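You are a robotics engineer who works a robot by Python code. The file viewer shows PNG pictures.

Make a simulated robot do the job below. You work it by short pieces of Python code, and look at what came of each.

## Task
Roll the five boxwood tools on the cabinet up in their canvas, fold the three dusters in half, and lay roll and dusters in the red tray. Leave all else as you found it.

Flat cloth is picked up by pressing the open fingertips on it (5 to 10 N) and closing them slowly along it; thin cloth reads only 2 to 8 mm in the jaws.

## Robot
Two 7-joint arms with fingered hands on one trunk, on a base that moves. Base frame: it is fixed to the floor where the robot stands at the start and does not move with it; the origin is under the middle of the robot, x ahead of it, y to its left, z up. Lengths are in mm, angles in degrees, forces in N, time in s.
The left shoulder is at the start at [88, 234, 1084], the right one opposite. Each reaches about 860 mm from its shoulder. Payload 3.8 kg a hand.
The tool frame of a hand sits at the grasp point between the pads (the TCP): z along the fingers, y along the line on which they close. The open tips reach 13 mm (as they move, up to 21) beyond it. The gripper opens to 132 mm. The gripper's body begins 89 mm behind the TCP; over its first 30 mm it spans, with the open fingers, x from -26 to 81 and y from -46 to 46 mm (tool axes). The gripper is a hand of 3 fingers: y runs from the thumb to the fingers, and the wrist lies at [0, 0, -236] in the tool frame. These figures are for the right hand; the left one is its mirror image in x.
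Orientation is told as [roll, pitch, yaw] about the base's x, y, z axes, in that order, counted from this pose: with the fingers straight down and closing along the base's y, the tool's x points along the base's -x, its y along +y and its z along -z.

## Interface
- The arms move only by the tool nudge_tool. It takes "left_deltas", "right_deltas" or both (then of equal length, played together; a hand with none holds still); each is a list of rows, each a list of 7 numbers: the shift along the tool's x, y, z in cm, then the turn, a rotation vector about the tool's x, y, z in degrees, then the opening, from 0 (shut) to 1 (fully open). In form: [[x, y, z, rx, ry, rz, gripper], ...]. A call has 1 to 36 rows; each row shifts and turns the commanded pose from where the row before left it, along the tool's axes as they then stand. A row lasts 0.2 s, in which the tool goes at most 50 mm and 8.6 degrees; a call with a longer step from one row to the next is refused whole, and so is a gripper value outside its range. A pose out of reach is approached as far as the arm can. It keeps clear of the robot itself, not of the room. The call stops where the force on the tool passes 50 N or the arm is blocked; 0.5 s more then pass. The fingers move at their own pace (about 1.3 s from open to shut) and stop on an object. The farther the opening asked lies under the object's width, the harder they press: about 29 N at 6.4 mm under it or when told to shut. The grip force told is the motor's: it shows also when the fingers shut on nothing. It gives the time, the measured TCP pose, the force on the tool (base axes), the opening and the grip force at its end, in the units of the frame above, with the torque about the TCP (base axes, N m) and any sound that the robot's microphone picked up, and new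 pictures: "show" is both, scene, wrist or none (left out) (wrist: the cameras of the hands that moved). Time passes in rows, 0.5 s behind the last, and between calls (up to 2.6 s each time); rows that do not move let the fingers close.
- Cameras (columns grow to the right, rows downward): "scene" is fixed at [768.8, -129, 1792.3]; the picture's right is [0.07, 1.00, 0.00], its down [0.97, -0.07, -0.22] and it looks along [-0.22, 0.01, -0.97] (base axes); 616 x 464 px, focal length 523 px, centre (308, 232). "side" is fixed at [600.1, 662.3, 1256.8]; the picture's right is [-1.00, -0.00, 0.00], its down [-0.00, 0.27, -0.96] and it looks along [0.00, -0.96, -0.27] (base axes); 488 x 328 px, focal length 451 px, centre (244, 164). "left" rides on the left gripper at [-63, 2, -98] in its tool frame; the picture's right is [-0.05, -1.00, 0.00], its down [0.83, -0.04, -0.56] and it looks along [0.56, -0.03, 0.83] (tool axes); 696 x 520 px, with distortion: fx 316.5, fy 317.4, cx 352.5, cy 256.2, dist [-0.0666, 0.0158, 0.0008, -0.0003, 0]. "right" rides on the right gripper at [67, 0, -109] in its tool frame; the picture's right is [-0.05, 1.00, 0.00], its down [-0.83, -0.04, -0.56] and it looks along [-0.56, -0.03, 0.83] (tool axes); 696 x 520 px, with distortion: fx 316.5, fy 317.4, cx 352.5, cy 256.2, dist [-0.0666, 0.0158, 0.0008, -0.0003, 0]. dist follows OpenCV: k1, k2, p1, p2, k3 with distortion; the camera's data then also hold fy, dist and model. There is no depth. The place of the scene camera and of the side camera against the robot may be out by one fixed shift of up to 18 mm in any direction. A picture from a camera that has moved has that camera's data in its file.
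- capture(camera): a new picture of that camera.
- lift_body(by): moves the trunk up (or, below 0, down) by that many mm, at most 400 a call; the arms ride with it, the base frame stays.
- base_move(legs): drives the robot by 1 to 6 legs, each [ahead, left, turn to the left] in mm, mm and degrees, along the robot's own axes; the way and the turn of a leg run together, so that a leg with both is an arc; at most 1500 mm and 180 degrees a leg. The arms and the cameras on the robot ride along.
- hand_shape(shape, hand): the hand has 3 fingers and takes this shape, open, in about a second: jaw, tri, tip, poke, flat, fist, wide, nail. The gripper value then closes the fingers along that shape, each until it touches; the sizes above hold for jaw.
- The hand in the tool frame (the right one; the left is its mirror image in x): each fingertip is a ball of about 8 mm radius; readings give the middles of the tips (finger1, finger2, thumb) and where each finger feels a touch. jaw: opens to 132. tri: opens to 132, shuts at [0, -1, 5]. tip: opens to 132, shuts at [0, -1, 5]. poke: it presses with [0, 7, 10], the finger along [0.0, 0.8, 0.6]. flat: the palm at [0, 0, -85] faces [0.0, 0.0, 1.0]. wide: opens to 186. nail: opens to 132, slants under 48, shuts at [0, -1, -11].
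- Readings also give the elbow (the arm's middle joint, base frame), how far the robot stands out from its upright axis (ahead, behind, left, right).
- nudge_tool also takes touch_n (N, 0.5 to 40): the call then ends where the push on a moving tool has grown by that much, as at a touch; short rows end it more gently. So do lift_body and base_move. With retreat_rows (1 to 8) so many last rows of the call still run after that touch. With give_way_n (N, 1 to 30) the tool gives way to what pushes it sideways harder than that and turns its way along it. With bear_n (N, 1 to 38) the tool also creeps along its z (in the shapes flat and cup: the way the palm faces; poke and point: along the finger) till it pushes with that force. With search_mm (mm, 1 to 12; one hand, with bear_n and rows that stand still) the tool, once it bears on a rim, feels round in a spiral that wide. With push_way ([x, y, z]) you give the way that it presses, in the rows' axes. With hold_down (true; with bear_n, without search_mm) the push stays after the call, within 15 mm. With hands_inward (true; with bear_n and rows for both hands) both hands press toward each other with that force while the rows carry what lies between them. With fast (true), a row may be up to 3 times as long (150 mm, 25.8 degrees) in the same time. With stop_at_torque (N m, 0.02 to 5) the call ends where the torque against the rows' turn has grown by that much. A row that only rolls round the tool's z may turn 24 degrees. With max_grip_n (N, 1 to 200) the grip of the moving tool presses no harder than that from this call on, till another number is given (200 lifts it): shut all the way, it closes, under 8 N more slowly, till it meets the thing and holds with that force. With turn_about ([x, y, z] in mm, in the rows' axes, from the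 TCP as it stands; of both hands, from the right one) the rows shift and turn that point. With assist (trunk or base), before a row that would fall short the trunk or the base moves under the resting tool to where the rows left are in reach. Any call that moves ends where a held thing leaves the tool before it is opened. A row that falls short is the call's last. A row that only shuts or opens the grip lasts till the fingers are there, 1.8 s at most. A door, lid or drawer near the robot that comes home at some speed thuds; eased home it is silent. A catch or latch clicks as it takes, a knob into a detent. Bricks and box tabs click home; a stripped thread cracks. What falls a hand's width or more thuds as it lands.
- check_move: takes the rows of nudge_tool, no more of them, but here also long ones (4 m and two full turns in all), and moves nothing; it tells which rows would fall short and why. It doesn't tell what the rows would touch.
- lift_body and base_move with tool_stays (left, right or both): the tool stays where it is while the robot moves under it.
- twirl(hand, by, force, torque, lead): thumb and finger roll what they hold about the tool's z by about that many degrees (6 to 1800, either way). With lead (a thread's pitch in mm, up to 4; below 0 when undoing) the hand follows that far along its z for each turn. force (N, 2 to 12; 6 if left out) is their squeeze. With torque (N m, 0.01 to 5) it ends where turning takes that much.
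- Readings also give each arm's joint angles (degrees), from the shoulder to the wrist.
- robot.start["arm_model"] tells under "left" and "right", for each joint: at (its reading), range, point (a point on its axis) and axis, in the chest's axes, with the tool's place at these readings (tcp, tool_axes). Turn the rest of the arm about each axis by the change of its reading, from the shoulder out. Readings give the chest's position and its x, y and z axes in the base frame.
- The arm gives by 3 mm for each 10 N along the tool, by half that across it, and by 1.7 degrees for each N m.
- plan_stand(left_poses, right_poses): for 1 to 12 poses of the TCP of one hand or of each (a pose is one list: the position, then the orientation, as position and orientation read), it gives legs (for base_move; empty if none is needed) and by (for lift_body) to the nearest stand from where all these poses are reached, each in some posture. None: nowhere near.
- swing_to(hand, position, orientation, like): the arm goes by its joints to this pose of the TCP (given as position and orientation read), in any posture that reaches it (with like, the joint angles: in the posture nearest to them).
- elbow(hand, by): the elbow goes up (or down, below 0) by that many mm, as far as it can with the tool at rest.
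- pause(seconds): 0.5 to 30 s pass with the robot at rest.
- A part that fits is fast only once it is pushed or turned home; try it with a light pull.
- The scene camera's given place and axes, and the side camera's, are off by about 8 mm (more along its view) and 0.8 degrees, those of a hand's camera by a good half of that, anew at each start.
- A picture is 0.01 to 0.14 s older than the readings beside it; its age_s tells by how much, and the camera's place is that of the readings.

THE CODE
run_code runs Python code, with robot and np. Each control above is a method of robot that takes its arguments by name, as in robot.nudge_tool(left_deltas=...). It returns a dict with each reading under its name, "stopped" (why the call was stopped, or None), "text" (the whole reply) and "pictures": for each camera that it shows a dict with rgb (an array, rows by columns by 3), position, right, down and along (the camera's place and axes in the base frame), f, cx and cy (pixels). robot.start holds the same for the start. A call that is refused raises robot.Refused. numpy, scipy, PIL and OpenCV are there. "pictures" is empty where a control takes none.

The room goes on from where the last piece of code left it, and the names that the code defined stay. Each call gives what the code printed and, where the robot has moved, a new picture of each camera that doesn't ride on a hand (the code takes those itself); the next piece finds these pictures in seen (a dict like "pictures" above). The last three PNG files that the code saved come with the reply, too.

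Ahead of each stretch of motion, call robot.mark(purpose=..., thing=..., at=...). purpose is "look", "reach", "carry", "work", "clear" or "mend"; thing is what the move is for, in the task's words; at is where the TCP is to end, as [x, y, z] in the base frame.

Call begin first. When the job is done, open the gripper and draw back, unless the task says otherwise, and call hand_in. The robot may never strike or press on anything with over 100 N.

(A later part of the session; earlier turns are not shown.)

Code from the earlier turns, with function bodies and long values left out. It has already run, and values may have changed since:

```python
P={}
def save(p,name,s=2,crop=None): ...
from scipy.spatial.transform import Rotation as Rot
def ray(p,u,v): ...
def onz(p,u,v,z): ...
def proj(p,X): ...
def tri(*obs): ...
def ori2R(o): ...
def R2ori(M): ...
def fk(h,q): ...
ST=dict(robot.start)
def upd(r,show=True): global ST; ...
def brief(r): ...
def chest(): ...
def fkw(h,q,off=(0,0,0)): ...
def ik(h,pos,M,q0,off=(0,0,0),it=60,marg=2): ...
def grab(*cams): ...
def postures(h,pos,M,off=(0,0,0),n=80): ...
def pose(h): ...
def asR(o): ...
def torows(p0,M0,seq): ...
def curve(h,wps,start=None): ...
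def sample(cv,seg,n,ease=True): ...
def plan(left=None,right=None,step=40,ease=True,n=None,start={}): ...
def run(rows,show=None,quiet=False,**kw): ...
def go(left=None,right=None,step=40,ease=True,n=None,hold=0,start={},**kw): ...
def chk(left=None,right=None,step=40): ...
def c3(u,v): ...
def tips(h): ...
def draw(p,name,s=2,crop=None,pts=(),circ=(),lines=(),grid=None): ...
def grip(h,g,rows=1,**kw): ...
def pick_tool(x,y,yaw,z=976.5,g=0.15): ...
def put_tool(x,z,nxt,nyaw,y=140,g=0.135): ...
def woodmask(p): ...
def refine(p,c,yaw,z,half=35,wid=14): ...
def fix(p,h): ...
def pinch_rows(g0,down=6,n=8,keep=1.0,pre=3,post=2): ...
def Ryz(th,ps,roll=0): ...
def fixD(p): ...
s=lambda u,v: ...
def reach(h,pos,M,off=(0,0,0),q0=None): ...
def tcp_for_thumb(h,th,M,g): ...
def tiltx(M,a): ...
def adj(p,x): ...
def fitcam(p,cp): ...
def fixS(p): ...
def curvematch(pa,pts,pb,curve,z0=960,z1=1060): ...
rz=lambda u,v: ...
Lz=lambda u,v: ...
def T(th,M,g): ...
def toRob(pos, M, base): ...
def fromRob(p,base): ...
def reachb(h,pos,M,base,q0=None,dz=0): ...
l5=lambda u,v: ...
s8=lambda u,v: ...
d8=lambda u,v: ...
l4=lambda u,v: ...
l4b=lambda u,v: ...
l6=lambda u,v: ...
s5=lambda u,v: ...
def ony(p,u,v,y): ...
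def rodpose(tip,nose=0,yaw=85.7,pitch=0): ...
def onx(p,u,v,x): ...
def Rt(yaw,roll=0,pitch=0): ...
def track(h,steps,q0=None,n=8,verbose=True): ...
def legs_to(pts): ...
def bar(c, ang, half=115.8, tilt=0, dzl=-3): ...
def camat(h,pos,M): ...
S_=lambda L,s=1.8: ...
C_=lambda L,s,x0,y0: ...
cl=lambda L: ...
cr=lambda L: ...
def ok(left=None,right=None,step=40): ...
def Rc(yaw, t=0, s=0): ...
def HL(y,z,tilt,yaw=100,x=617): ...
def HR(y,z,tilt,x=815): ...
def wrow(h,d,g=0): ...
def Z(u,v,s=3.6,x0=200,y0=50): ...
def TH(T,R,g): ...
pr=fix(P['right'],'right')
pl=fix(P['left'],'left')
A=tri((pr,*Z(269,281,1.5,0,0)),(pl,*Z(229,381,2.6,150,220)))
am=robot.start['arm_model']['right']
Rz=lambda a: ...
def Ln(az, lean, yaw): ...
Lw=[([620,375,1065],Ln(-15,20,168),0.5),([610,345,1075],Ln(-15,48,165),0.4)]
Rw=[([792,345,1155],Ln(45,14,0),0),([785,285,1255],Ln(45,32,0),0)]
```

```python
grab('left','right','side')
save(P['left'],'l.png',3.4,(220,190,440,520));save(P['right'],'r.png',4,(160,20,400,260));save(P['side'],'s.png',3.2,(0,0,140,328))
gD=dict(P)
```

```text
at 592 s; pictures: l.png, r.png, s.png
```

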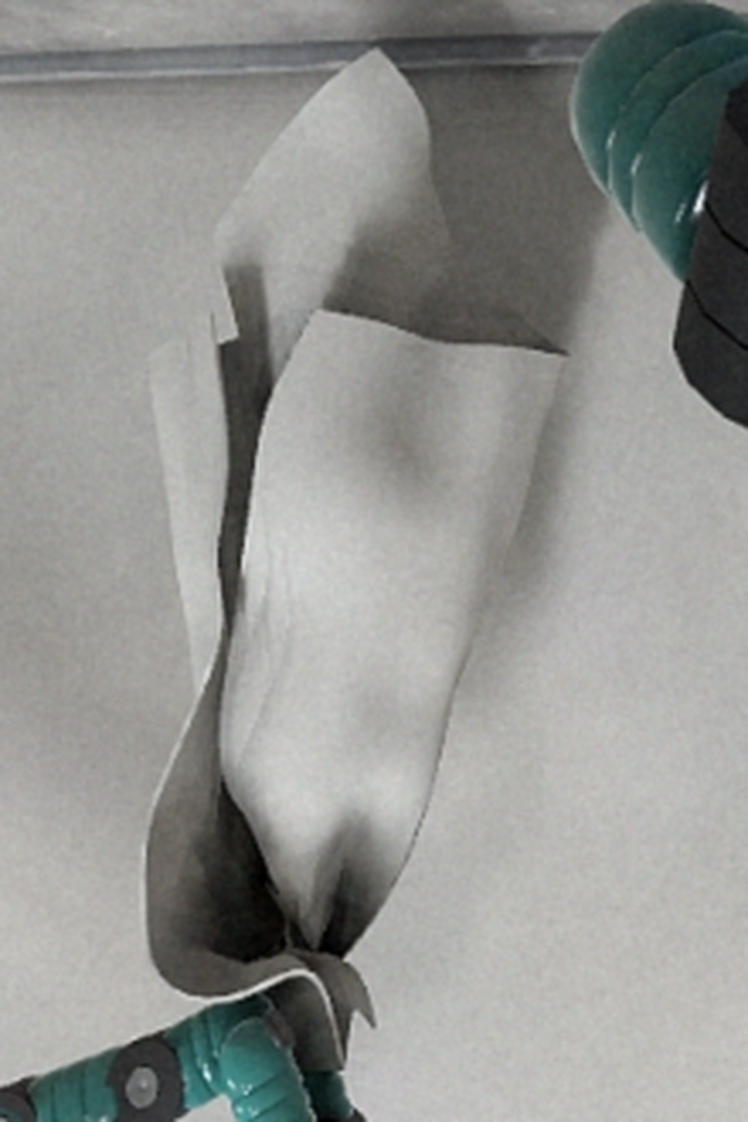

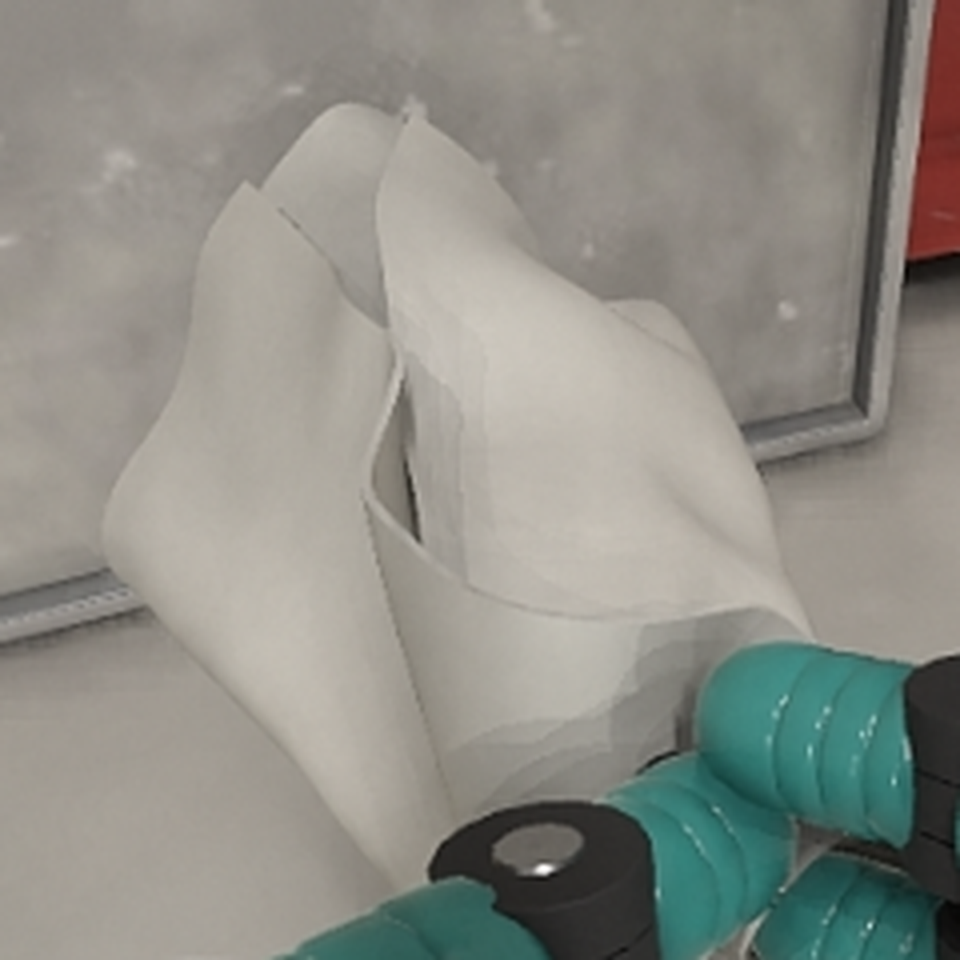

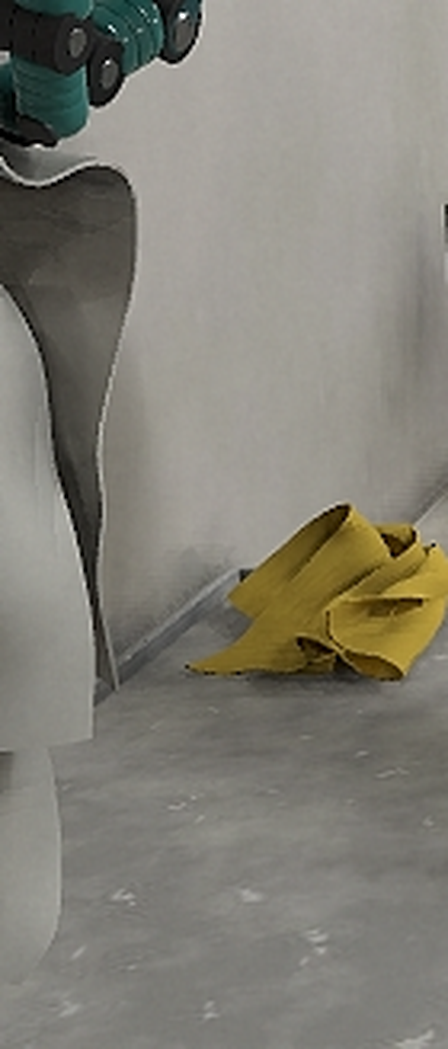

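```python
pr=fix(gD['right'],'right');pl=fix(gD['left'],'left');ps=gD['side']
L_=lambda u,v:Z(u,v,3.4,220,190);R_=lambda u,v:Z(u,v,4,160,20);D_=lambda u,v:Z(u,v,3.2,0,0)
print('D',tri((pl,*L_(319,309)),(pr,*R_(412,110))),tri((pl,*L_(319,309)),(fixD(ps),*D_(93,738))))
print('A',tri((pl,*L_(213,311)),(pr,*R_(246,182))),tri((pl,*L_(213,311)),(fixD(ps),*D_(117,688))))
print('A fold',tri((pl,*L_(149,355)),(pr,*R_(104,520))))
print('D fold',tri((pl,*L_(568,353)),(pr,*R_(650,302))))
print('D lower edge');curvematch(pl,[L_(380,322),L_(440,341),L_(500,346)],pr,[R_(412,110),R_(480,168),R_(535,250),R_(600,300),R_(650,302)],1000,1150)
print('D side edge');curvematch(pl,[L_(297,350),L_(272,395),L_(255,470),L_(240,590)],pr,[R_(412,110),R_(385,165),R_(377,215),R_(390,320),R_(410,400),R_(422,540)],1000,1200)
print('A side edge');curvematch(pl,[L_(220,380),L_(228,460),L_(220,570)],pr,[R_(246,182),R_(300,230),R_(345,295),R_(388,330),R_(403,370)],1000,1200)
print('C',onz(pl,*L_(377,47),965))
```

```text
D (array([ 789.2,  291.9, 1077. ]), [2.7, 2.7]) (array([ 792.2,  286.9, 1078. ]), [2.3, 2.3])
A (array([ 795.5,  260.9, 1077.7]), [3.2, 3.2]) (array([ 800.4,  253.6, 1079.1]), [2.9, 2.9])
A fold (array([ 845.4,  217. , 1088.4]), [3.5, 3.5])
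D fold (array([ 833.4,  341.1, 1081.4]), [6.0, 6.0])
D lower edge
[331. 284.] [ 798.  302. 1078.] 0.5
[349. 290.] [ 819.  314. 1082.] 0.6
[367. 291.] [ 828.  328. 1082.] 1.5
D side edge
[307. 293.] [ 791.  283. 1086.] 7.7
[300. 306.] [ 796.  275. 1098.] 10.8
[295. 328.] [ 783.  277. 1116.] 8.2
[290. 363.] [ 768.  281. 1142.] 0.6
A side edge
[284. 301.] [1031.  153. 1094.] 196.1
[287. 325.] [ 790.  267. 1114.] 1.7
[284. 357.] [ 785.  269. 1140.] 1.0
C [918.19226919 260.84267069 965.        ]
at 592 s; pictures: none, as the robot has not moved
```

```python
robot.mark(purpose='reach',thing='grey duster',at=[750,260,1098])
RA=Ln(-15,65,165)
Lw=[([680,300,1090],Ln(-15,57,165),0.3),([750,260,1098],RA,0.22)]
if ok(Lw,None):
    r=go(Lw,None,step=30,show='wrist');print(tips('left'))
    grab('right','side');gE=dict(P)
    save(P['left'],'l.png',1.5);save(P['right'],'r.png',3,(60,0,400,260));save(P['side'],'s.png',3.2,(0,0,200,328))
```

```text
t 593.4 stopped: None
  left [750.2, 259.8, 1097.7] [0.1, 65.1, 165.0] F [1.9, -0.1, 1.5] w 29.7 gf 0.0 q [119.7, 10.7, -87.4, 98.8, 31.7, -45.6, 3.0]
  right [786.4, 285.8, 1254.4] [23.8, -22.0, -4.7] F [0.0, -0.3, 0.0] w 2.3 gf 11.6 q [93.0, 99.9, -38.5, 115.7, 102.3, -96.3, -0.8]
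[[ 744.20417042  238.20703071 1085.00536708]
 [ 753.78846576  235.53503767 1105.96465467]
 [ 759.92311255  281.41271729 1096.04726481]]
at 593 s; pictures: scene, side, l.png, r.png, s.png
```

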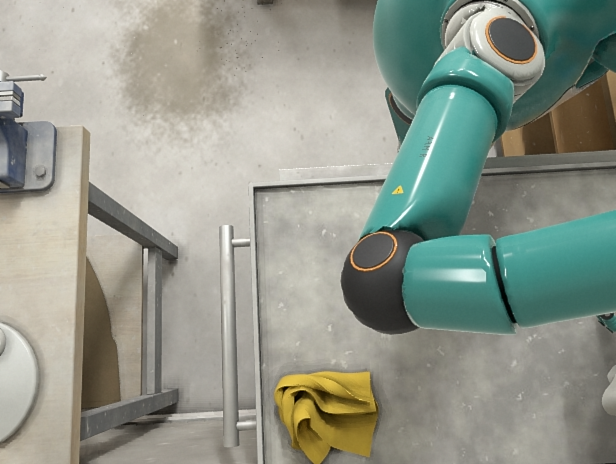

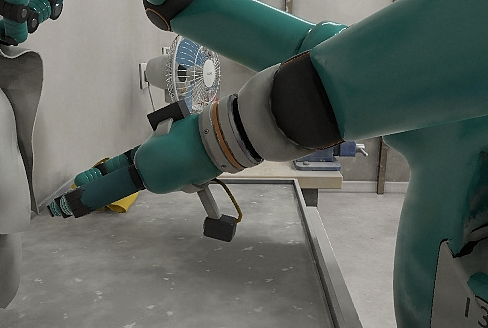

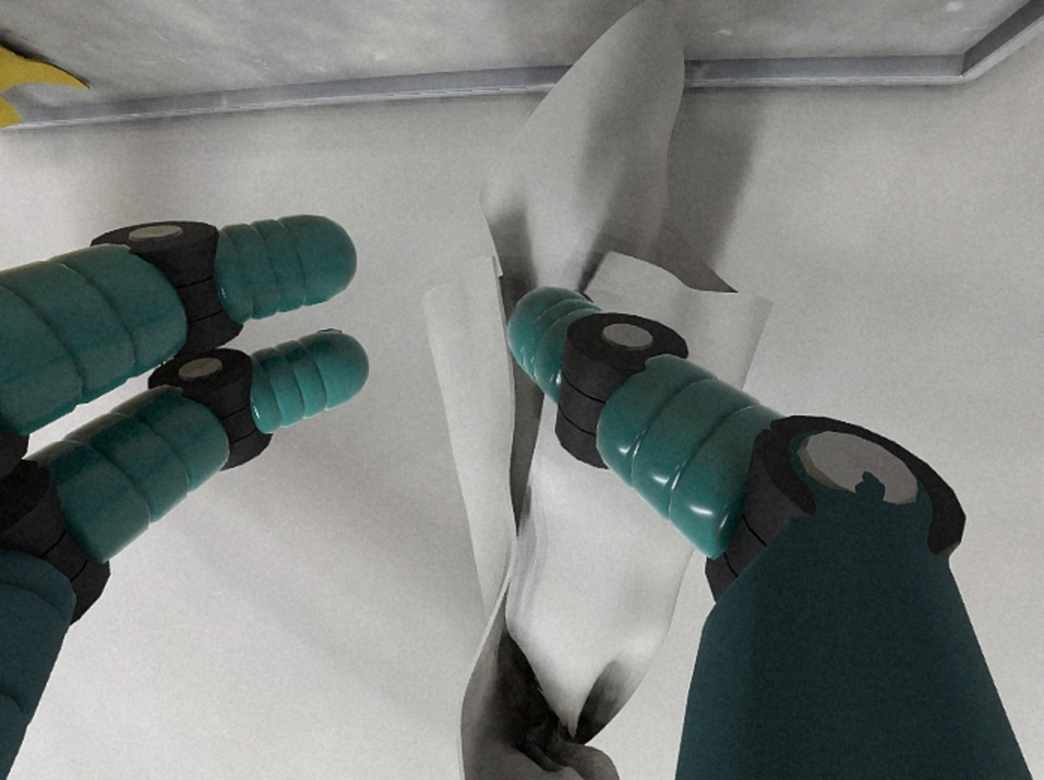

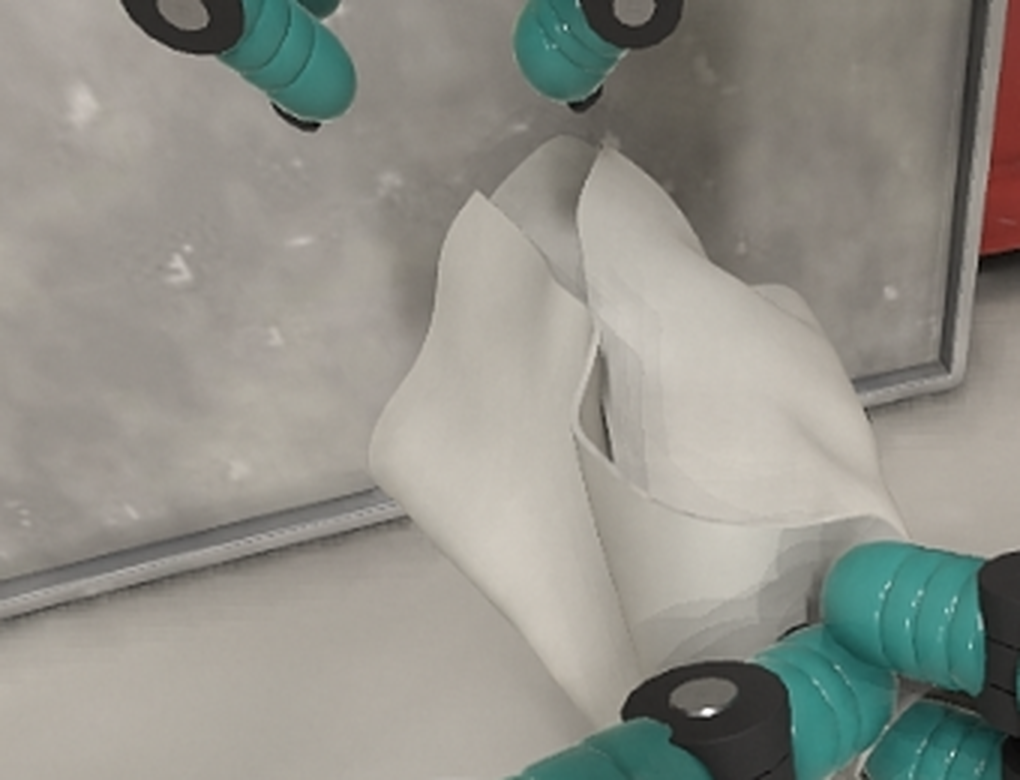

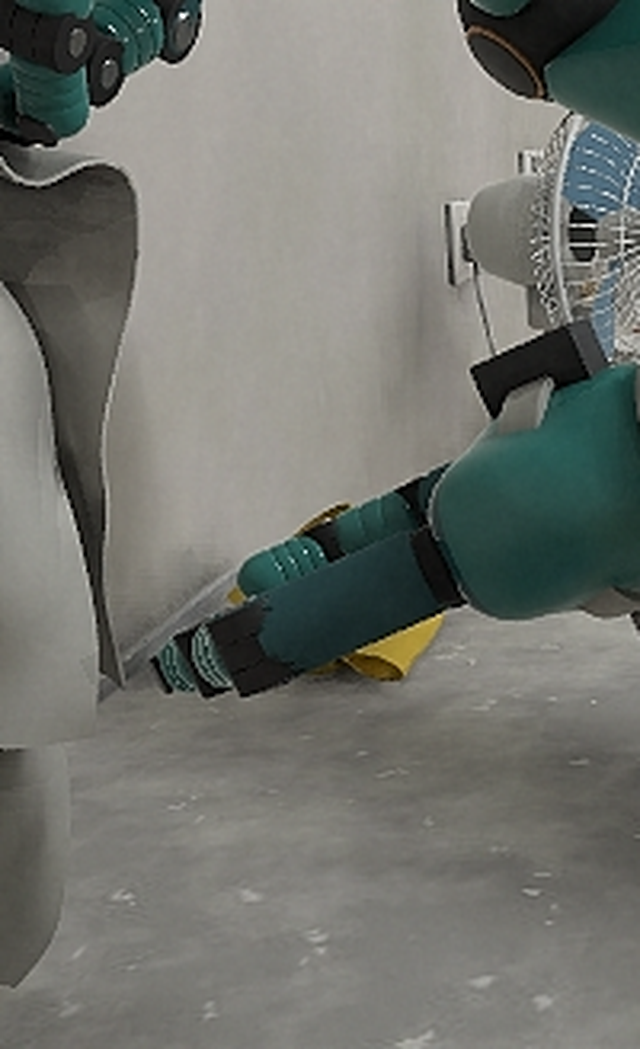

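```python
pr=fix(gE['right'],'right');pl=fix(gE['left'],'left');ps=fixD(gE['side'])
R_=lambda u,v:Z(u,v,3,60,0);L_=lambda u,v:Z(u,v,1.5,0,0)
print('A',tri((pl,*L_(494,255)),(pr,*R_(476,190))),tri((pl,*L_(494,255)),(ps,*D_(121,688))))
print('D',tri((pl,*L_(609,251)),(pr,*R_(603,147))),tri((pl,*L_(609,251)),(ps,*D_(97,738))))
print('thumb',tri((pl,*L_(548,327)),(pr,*R_(558,57))))
print('finger up',tri((pl,*L_(332,367)),(pr,*R_(312,78))))
print('tail fold',tri((pl,*L_(540,110)),(pr,*R_(560,135))))
print('C',tri((pl,*L_(650,0)),(ps,*D_(12,988))))
save(gE['left'],'l.png',6,(270,110,440,290))
```

```text
A (array([ 794.8,  259.8, 1076.8]), [2.8, 2.8]) (array([ 798.5,  254.4, 1078.9]), [3.4, 3.4])
D (array([ 791.6,  290.9, 1075.2]), [2.2, 2.2]) (array([ 790.2,  287.7, 1077.7]), [3.0, 3.0])
thumb (array([ 765.7,  281.8, 1094.8]), [2.8, 2.8])
finger up (array([ 758. ,  236.4, 1105.9]), [3.8, 3.8])
tail fold (array([ 796.8,  277.9, 1041.1]), [10.6, 10.6])
C (array([ 821.1,  292.7, 1000.2]), [3.6, 3.6])
at 593 s; pictures: l.png
```

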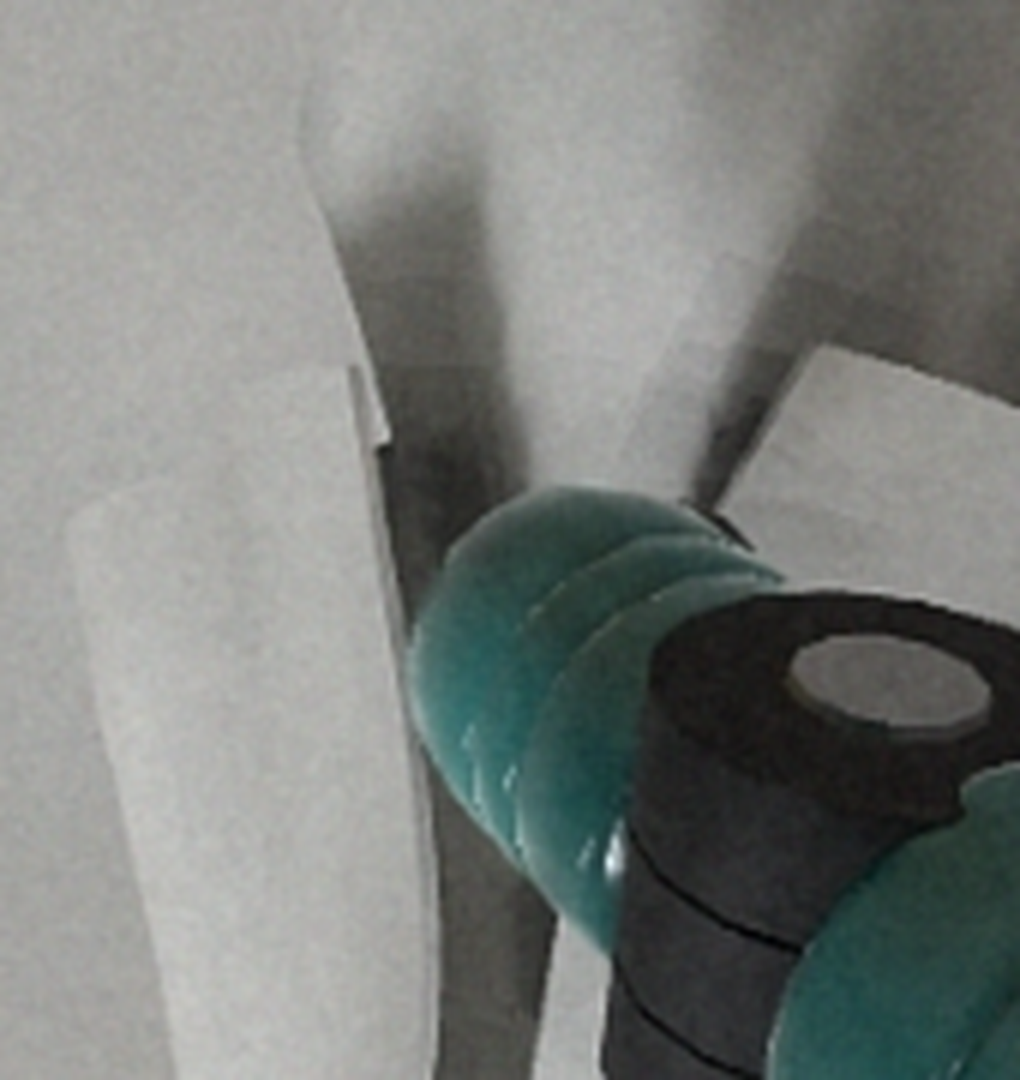

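```python
robot.mark(purpose='reach',thing='grey duster',at=[797,250,1094])
Lw=[TH([785,274,1093],RA,0.2),TH([805,268,1092],RA,0.17)]
print(Lw[-1][0])
if ok(Lw,None):
    r=go(Lw,None,n=7,hold=1,show='wrist');print(tips('left'))
    grab('right','side')
    save(P['left'],'l.png',3,(130,90,480,350));save(P['right'],'r.png',4,(110,0,370,200));save(P['side'],'s.png',5,(0,120,150,300))
```

```text
[ 796.26497452  249.40725866 1093.69047305]
t 595.1 stopped: None
  left [796.2, 249.5, 1093.6] [0.0, 65.1, 165.0] F [1.7, -0.2, 1.6] w 24.6 gf 0.1 q [120.8, 4.4, -89.0, 85.4, 35.2, -38.5, -0.5]
  right [786.4, 285.7, 1254.4] [23.8, -22.0, -4.7] F [0.0, -0.2, -0.3] w 2.3 gf 12.4 q [92.9, 99.8, -38.6, 115.7, 102.3, -96.2, -0.8]
[[ 790.75102416  230.4615803  1080.5260856 ]
 [ 800.13266684  228.67247005 1102.23354664]
 [ 805.55675464  268.83719256 1091.83814682]]
at 595 s; pictures: scene, side, l.png, r.png, s.png
```

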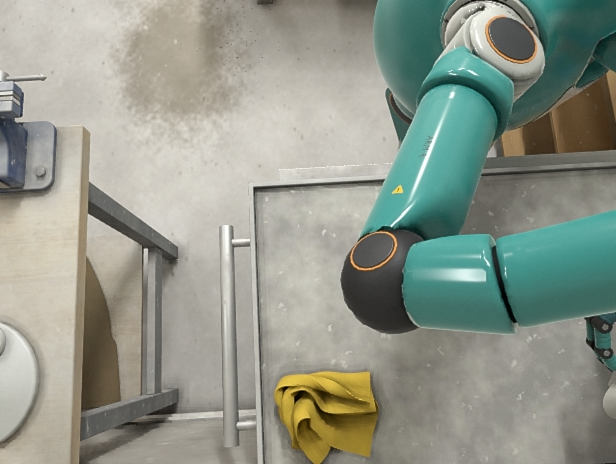

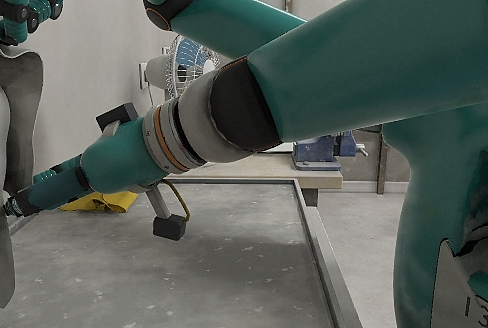

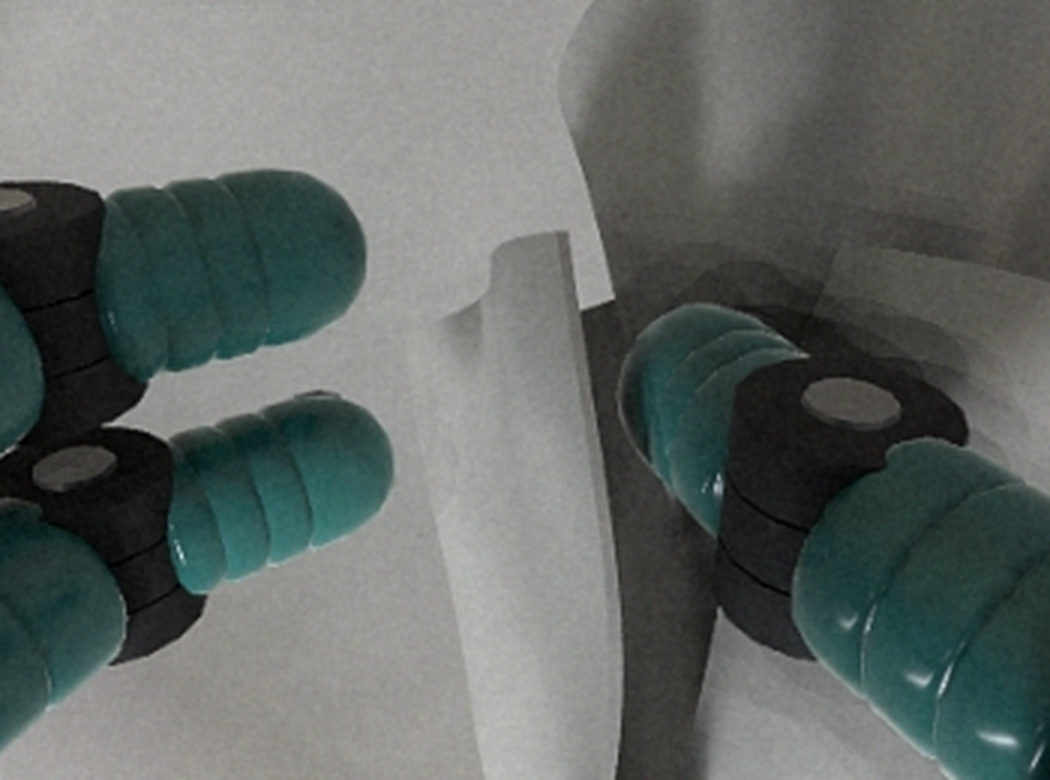

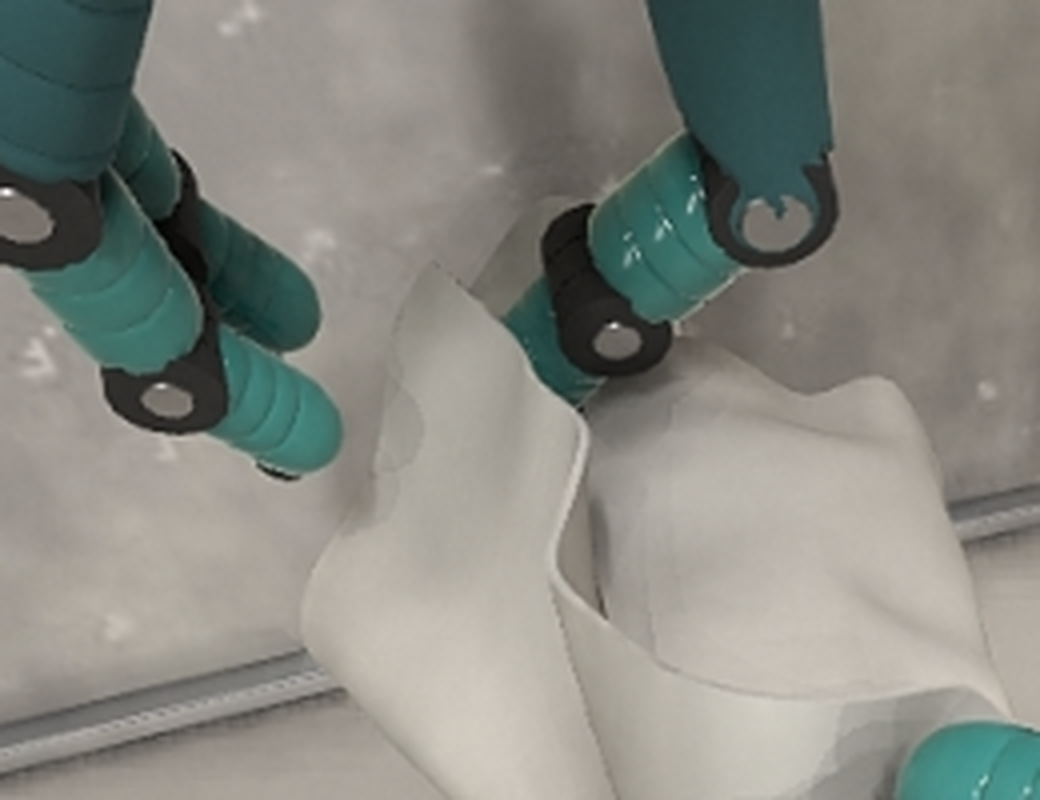

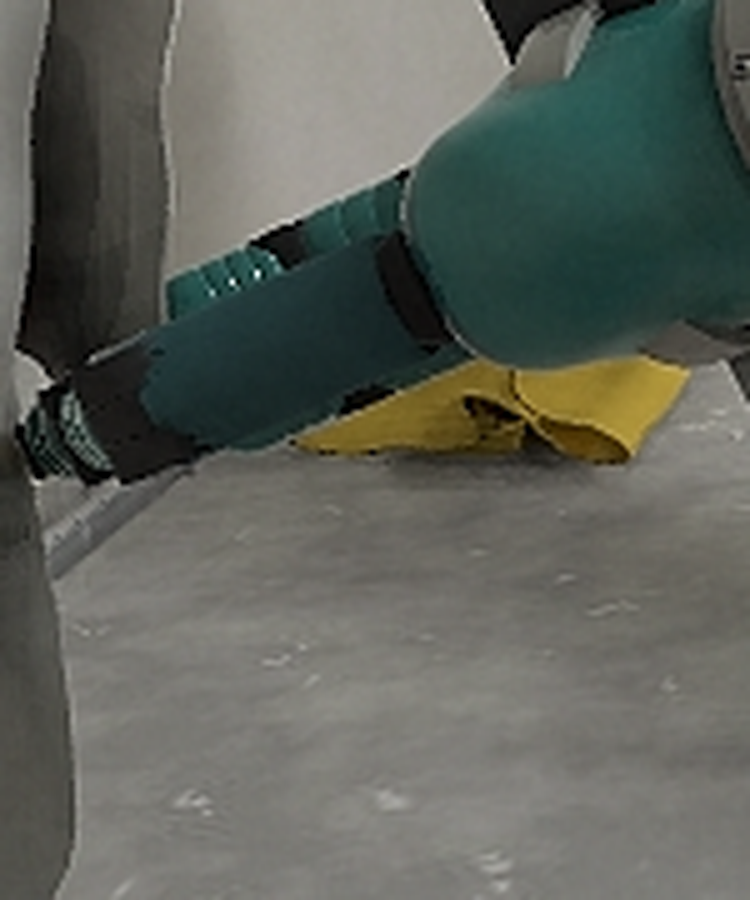

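```python
robot.mark(purpose='reach',thing='grey duster',at=[798,253,1094])
rows=[[0,-0.1,0.04,0,0,0,0.17*(1-(i+1)/4)] for i in range(4)]+[[0,0,0,0,0,0,0]]*2
r=run({'left':rows},max_grip_n=12,show='wrist');print(tips('left'))
grab('right','side')
save(P['left'],'l.png',3,(130,90,480,350));save(P['right'],'r.png',4,(110,0,370,200))
```

```text
t 596.9 stopped: None
  left [798.5, 253.2, 1093.5] [0.0, 65.2, 164.9] F [1.9, -0.3, 1.5] w 0.0 gf 2.1 q [120.6, 4.7, -89.2, 85.0, 35.3, -38.0, -0.9]
  right [786.4, 285.7, 1254.4] [23.8, -22.0, -4.7] F [0.2, -0.3, -0.2] w 2.3 gf 11.9 q [92.8, 99.9, -38.6, 115.7, 102.3, -96.2, -0.8]
[[ 798.31457184  249.21056001 1080.10373243]
 [ 808.42165133  246.0691558  1101.32444221]
 [ 804.87118398  260.59562948 1091.43779746]]
at 597 s; pictures: scene, side, l.png, r.png
```

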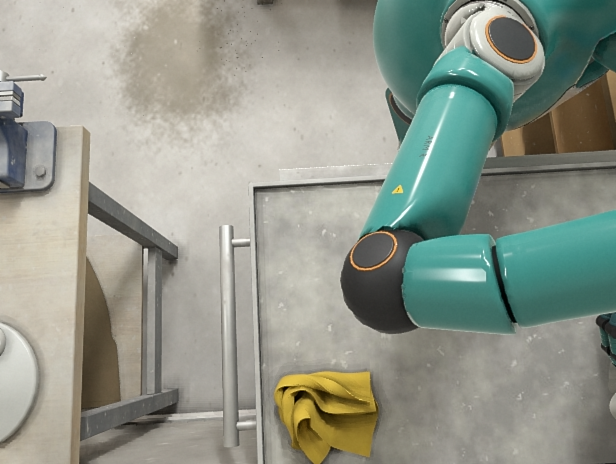

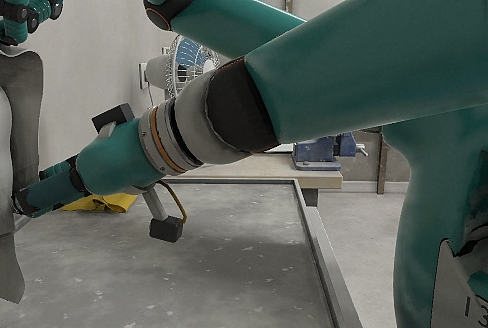

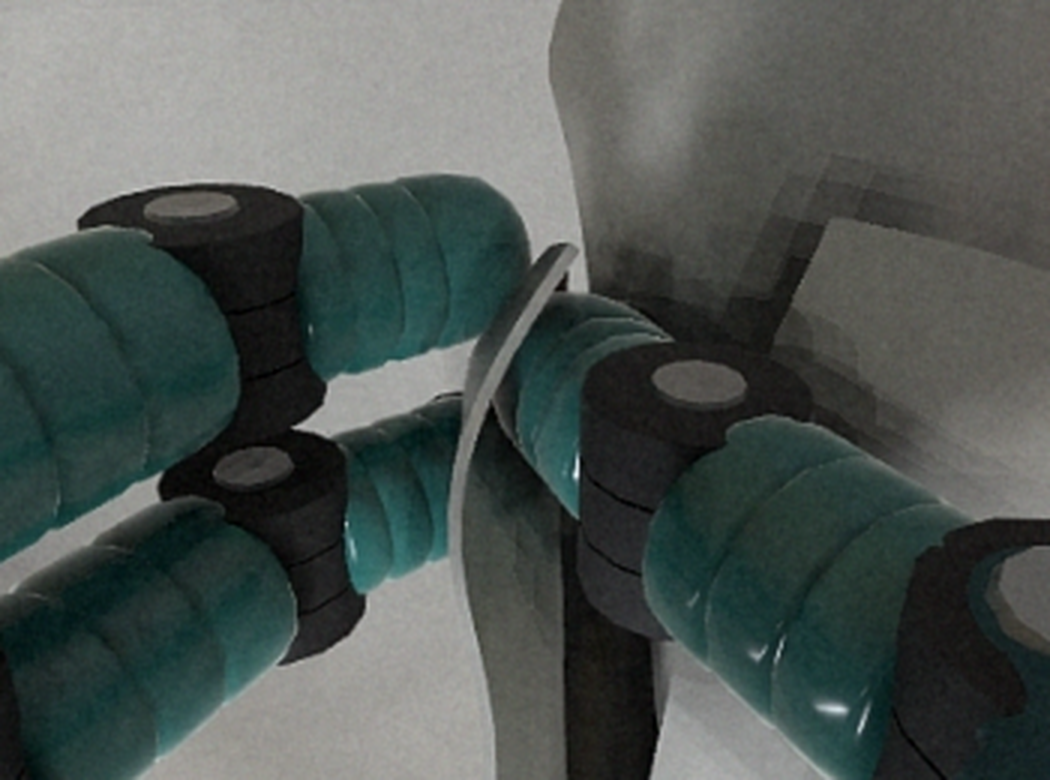

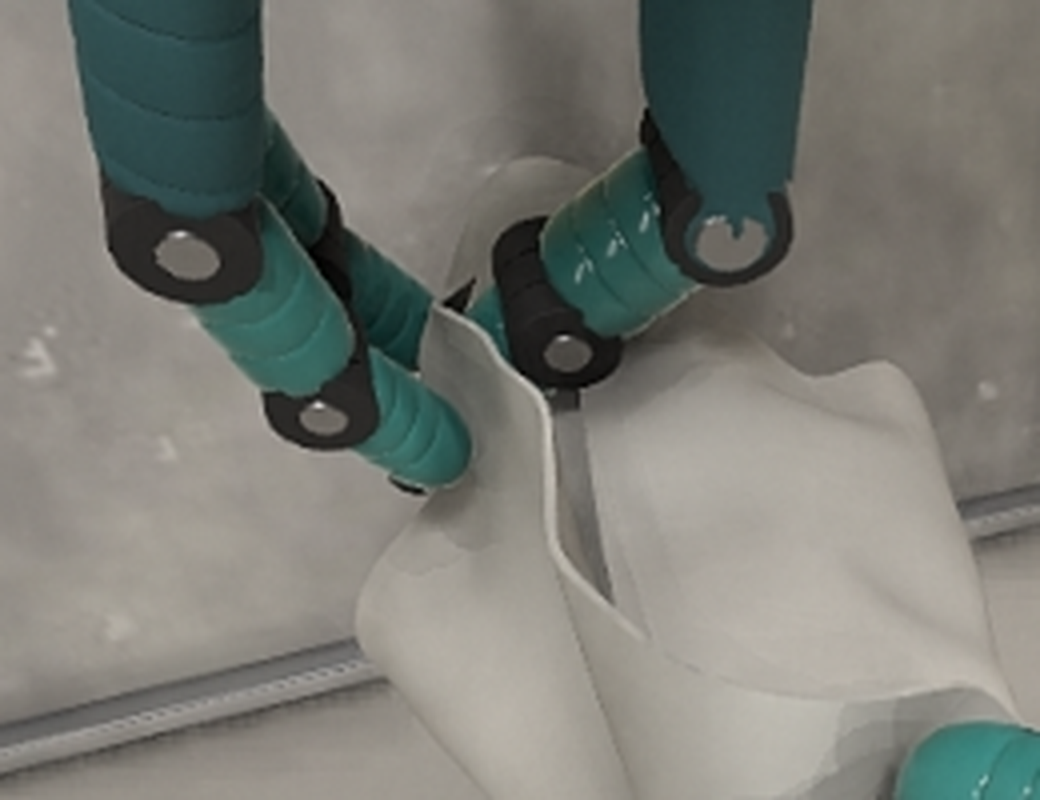

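```python
r=run({'left':[[0,0,0,0,0,0,0]]*3},max_grip_n=16,show='wrist');print(tips('left'));print(r['text'])
save(P['left'],'l.png',3,(130,90,480,350))
```

```text
t 597.8 stopped: None
  left [798.4, 253.1, 1093.5] [0.0, 65.2, 164.9] F [1.8, -0.3, 1.4] w 0.0 gf 16.0 q [120.6, 4.7, -89.2, 85.0, 35.3, -38.0, -0.9]
  right [786.4, 285.7, 1254.4] [23.8, -22.0, -4.7] F [0.1, -0.2, -0.2] w 2.3 gf 12.2 q [92.8, 99.9, -38.6, 115.7, 102.3, -96.2, -0.8]
[[ 797.65129061  250.4018833  1079.62918169]
 [ 807.38656944  248.29298455 1102.3517892 ]
 [ 804.73879792  258.84714848 1091.58429508]]
time: 597.8
left_position: [798.4, 253.1, 1093.5]
left_orientation: [0.0, 65.2, 164.9]
left_contact_force: [1.8, -0.3, 1.4]
left_mean force: [1.81, -0.37, 1.46]
left_torque: [0.05, 0.35, 0.0]
left_grip_width: 0.0
left_finger_force: 16.0
left_shape: jaw
left_fingertips: [[-12.6, 2.8, 5.8], [12.2, 2.3, 5.3], [0.2, -7.2, 5.0]]
left_joint angles: [120.6, 4.7, -89.2, 85.0, 35.3, -38.0, -0.9]
left_elbow: [407.0, 528.0, 1279.9]
right_position: [786.4, 285.7, 1254.4]
right_orientation: [23.8, -22.0, -4.7]
right_contact_force: [0.1, -0.2, -0.2]
right_mean force: [0.08, -0.23, -0.19]
right_torque: [0.05, 0.02, 0.03]
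right_grip_width: 2.3
right_finger_force: 12.2
right_shape: jaw
right_fingertips: [[11.6, 3.5, 1.8], [-11.8, 5.9, 3.9], [0.5, -4.3, 1.9]]
right_joint angles: [92.8, 99.9, -38.6, 115.7, 102.3, -96.2, -0.8]
right_elbow: [703.8, -57.9, 1299.9]
left joints allow a turn about the tool's z of: [300.0, -180.0]
trunk travel left (down, up): [-475.0, 7.0]
robot x, y, heading: [249.2, 241.3, 45.1]
stands out: [440.0, 280.0, 320.0, 600.0]
chest position: [244.4, 234.6, 1178.2]
chest axes: [[0.6998, 0.6972, -0.1557], [-0.7058, 0.7084, 0.0], [0.1103, 0.1099, 0.9878]]
at 598 s; pictures: scene, side, l.png
```

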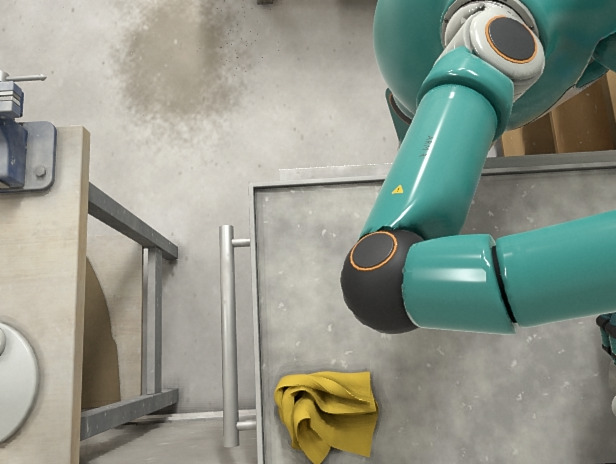

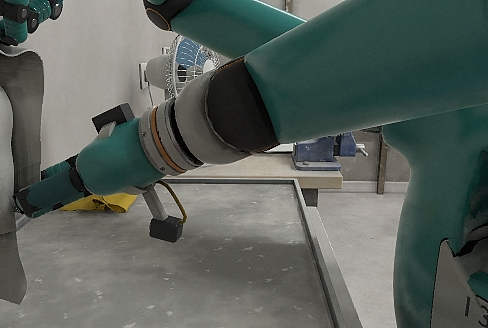

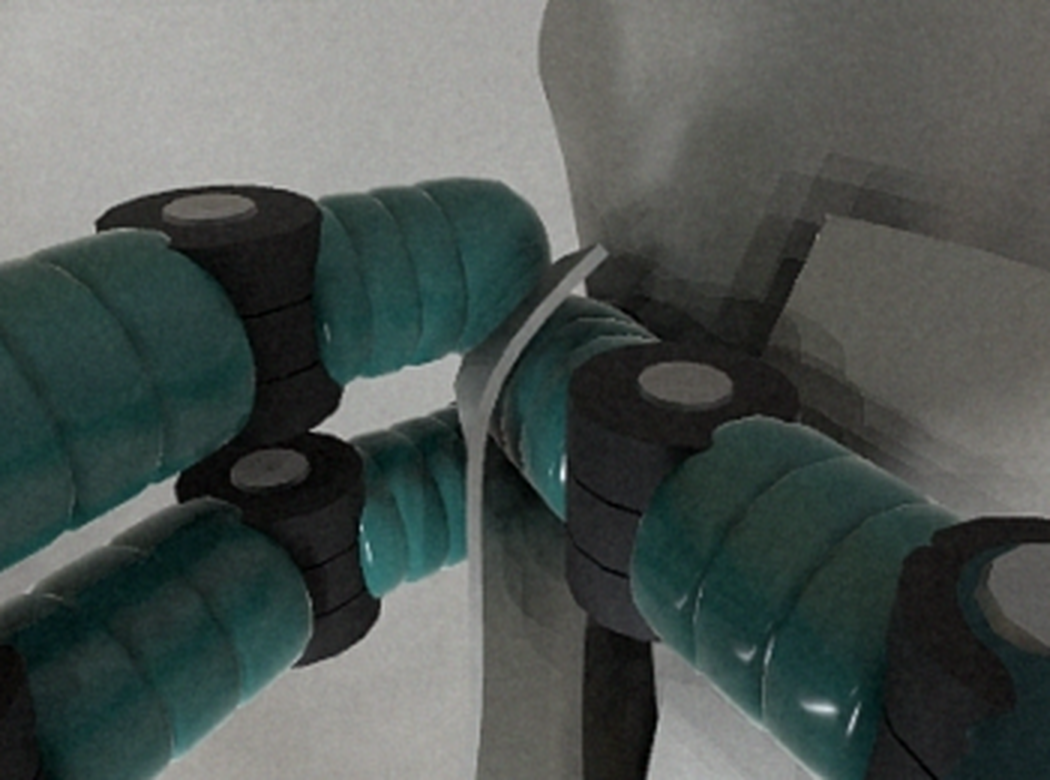

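```python
Lw=[([712,275,1110],Ln(-12,55,168),0),([660,300,1155],Ln(-8,42,172),0),([638,335,1213],Rt(178,10,-28),0)]
Rw=[([795,295,1250],Rt(-25,26,-14),0),([803,312,1235],Rt(-50,28,-7),0),([808,335,1213],Rt(-72,30,0),0)]
print(ok(Lw,Rw))
for y,z,tl,tr in [(500,1170,10,30),(676,1098,24,31),(637,1066,22,29),(568,1034,16,18),(522,990,5,8),(560,897,0,0),(605,860,0,0)]:
    print(y,z,reach('left',[625,y,z],Rt(180,tl,-10)),reach('right',[805,y,z],Rt(-72,tr)))
```

```text
True
500 1170 (np.float64(0.0), [139.0, 29.0, -96.0, 79.0, 120.0, -79.0, -62.0]) (np.float64(0.0), [91.0, 66.0, -48.0, 85.0, 98.0, -85.0, 69.0])
676 1098 (np.float64(0.0), [134.0, 34.0, -113.0, 81.0, 107.0, -68.0, -71.0]) (np.float64(0.1), [97.0, 34.0, -52.0, 47.0, 85.0, -77.0, 58.0])
637 1066 (np.float64(0.1), [133.0, 32.0, -113.0, 85.0, 106.0, -66.0, -64.0]) (np.float64(0.4), [91.0, 42.0, -53.0, 61.0, 85.0, -77.0, 63.0])
568 1034 (np.float64(0.0), [132.0, 28.0, -110.0, 89.0, 108.0, -63.0, -57.0]) (np.float64(0.3), [88.0, 48.0, -56.0, 70.0, 86.0, -85.0, 66.0])
522 990 (np.float64(0.0), [126.0, 27.0, -107.0, 90.0, 111.0, -57.0, -55.0]) (np.float64(0.0), [85.0, 49.0, -58.0, 72.0, 85.0, -91.0, 67.0])
560 897 (np.float64(0.0), [116.0, 27.0, -113.0, 85.0, 110.0, -48.0, -62.0]) (np.float64(0.1), [85.0, 32.0, -63.0, 48.0, 79.0, -89.0, 58.0])
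605 860 (np.float64(0.1), [110.0, 27.0, -115.0, 79.0, 111.0, -45.0, -70.0]) (np.float64(10.5), [92.0, 10.0, -69.0, 5.0, 84.0, -81.0, 39.0])
at 598 s; pictures: scene, side
```

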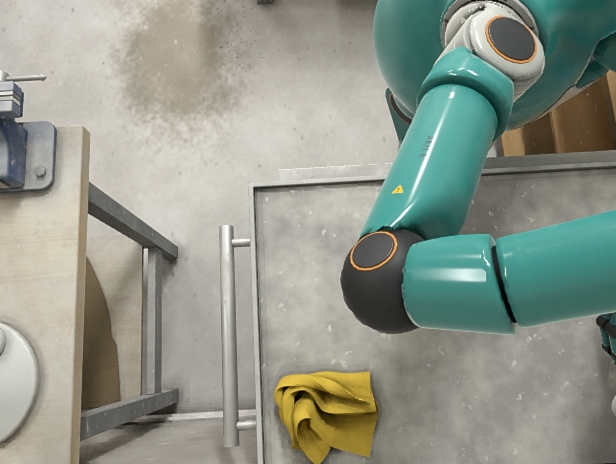

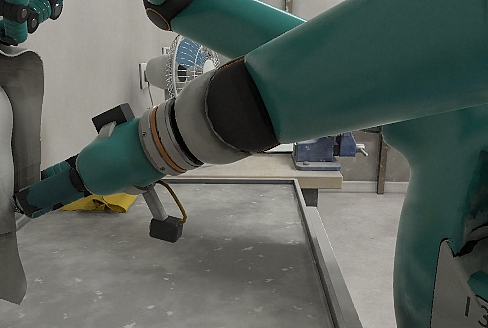

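```python
Lw=[([704,275,1112],Ln(-12,55,168),0),([640,300,1157],Ln(-8,42,172),0),([607,335,1213],Rt(178,10,-28),0)]
Rw=[([787,295,1250],Rt(-25,26,-14),0),([783,312,1235],Rt(-50,28,-7),0),([777,335,1213],Rt(-72,30,0),0)]
robot.mark(purpose='work',thing='grey duster',at=[607,335,1213])
if ok(Lw,Rw):
    r=go(Lw,Rw,step=22,hold=2,show='wrist');grab('side')
    save(P['left'],'l.png',1.5);save(P['right'],'r.png',1.5);save(P['side'],'s.png',2.2)
```

```text
t 603.0 stopped: None
  left [607.1, 334.5, 1213.4] [-12.2, 26.7, 172.8] F [0.4, -0.4, -0.2] w 0.0 gf 16.2 q [145.3, 24.3, -78.9, 95.1, 107.1, -74.9, -33.9]
  right [776.0, 335.0, 1213.7] [9.9, 28.3, -69.1] F [0.0, -0.3, -0.2] w 1.6 gf 12.2 q [87.6, 96.6, -45.2, 105.4, 117.9, -84.3, 65.1]
at 603 s; pictures: scene, side, l.png, r.png, s.png
```

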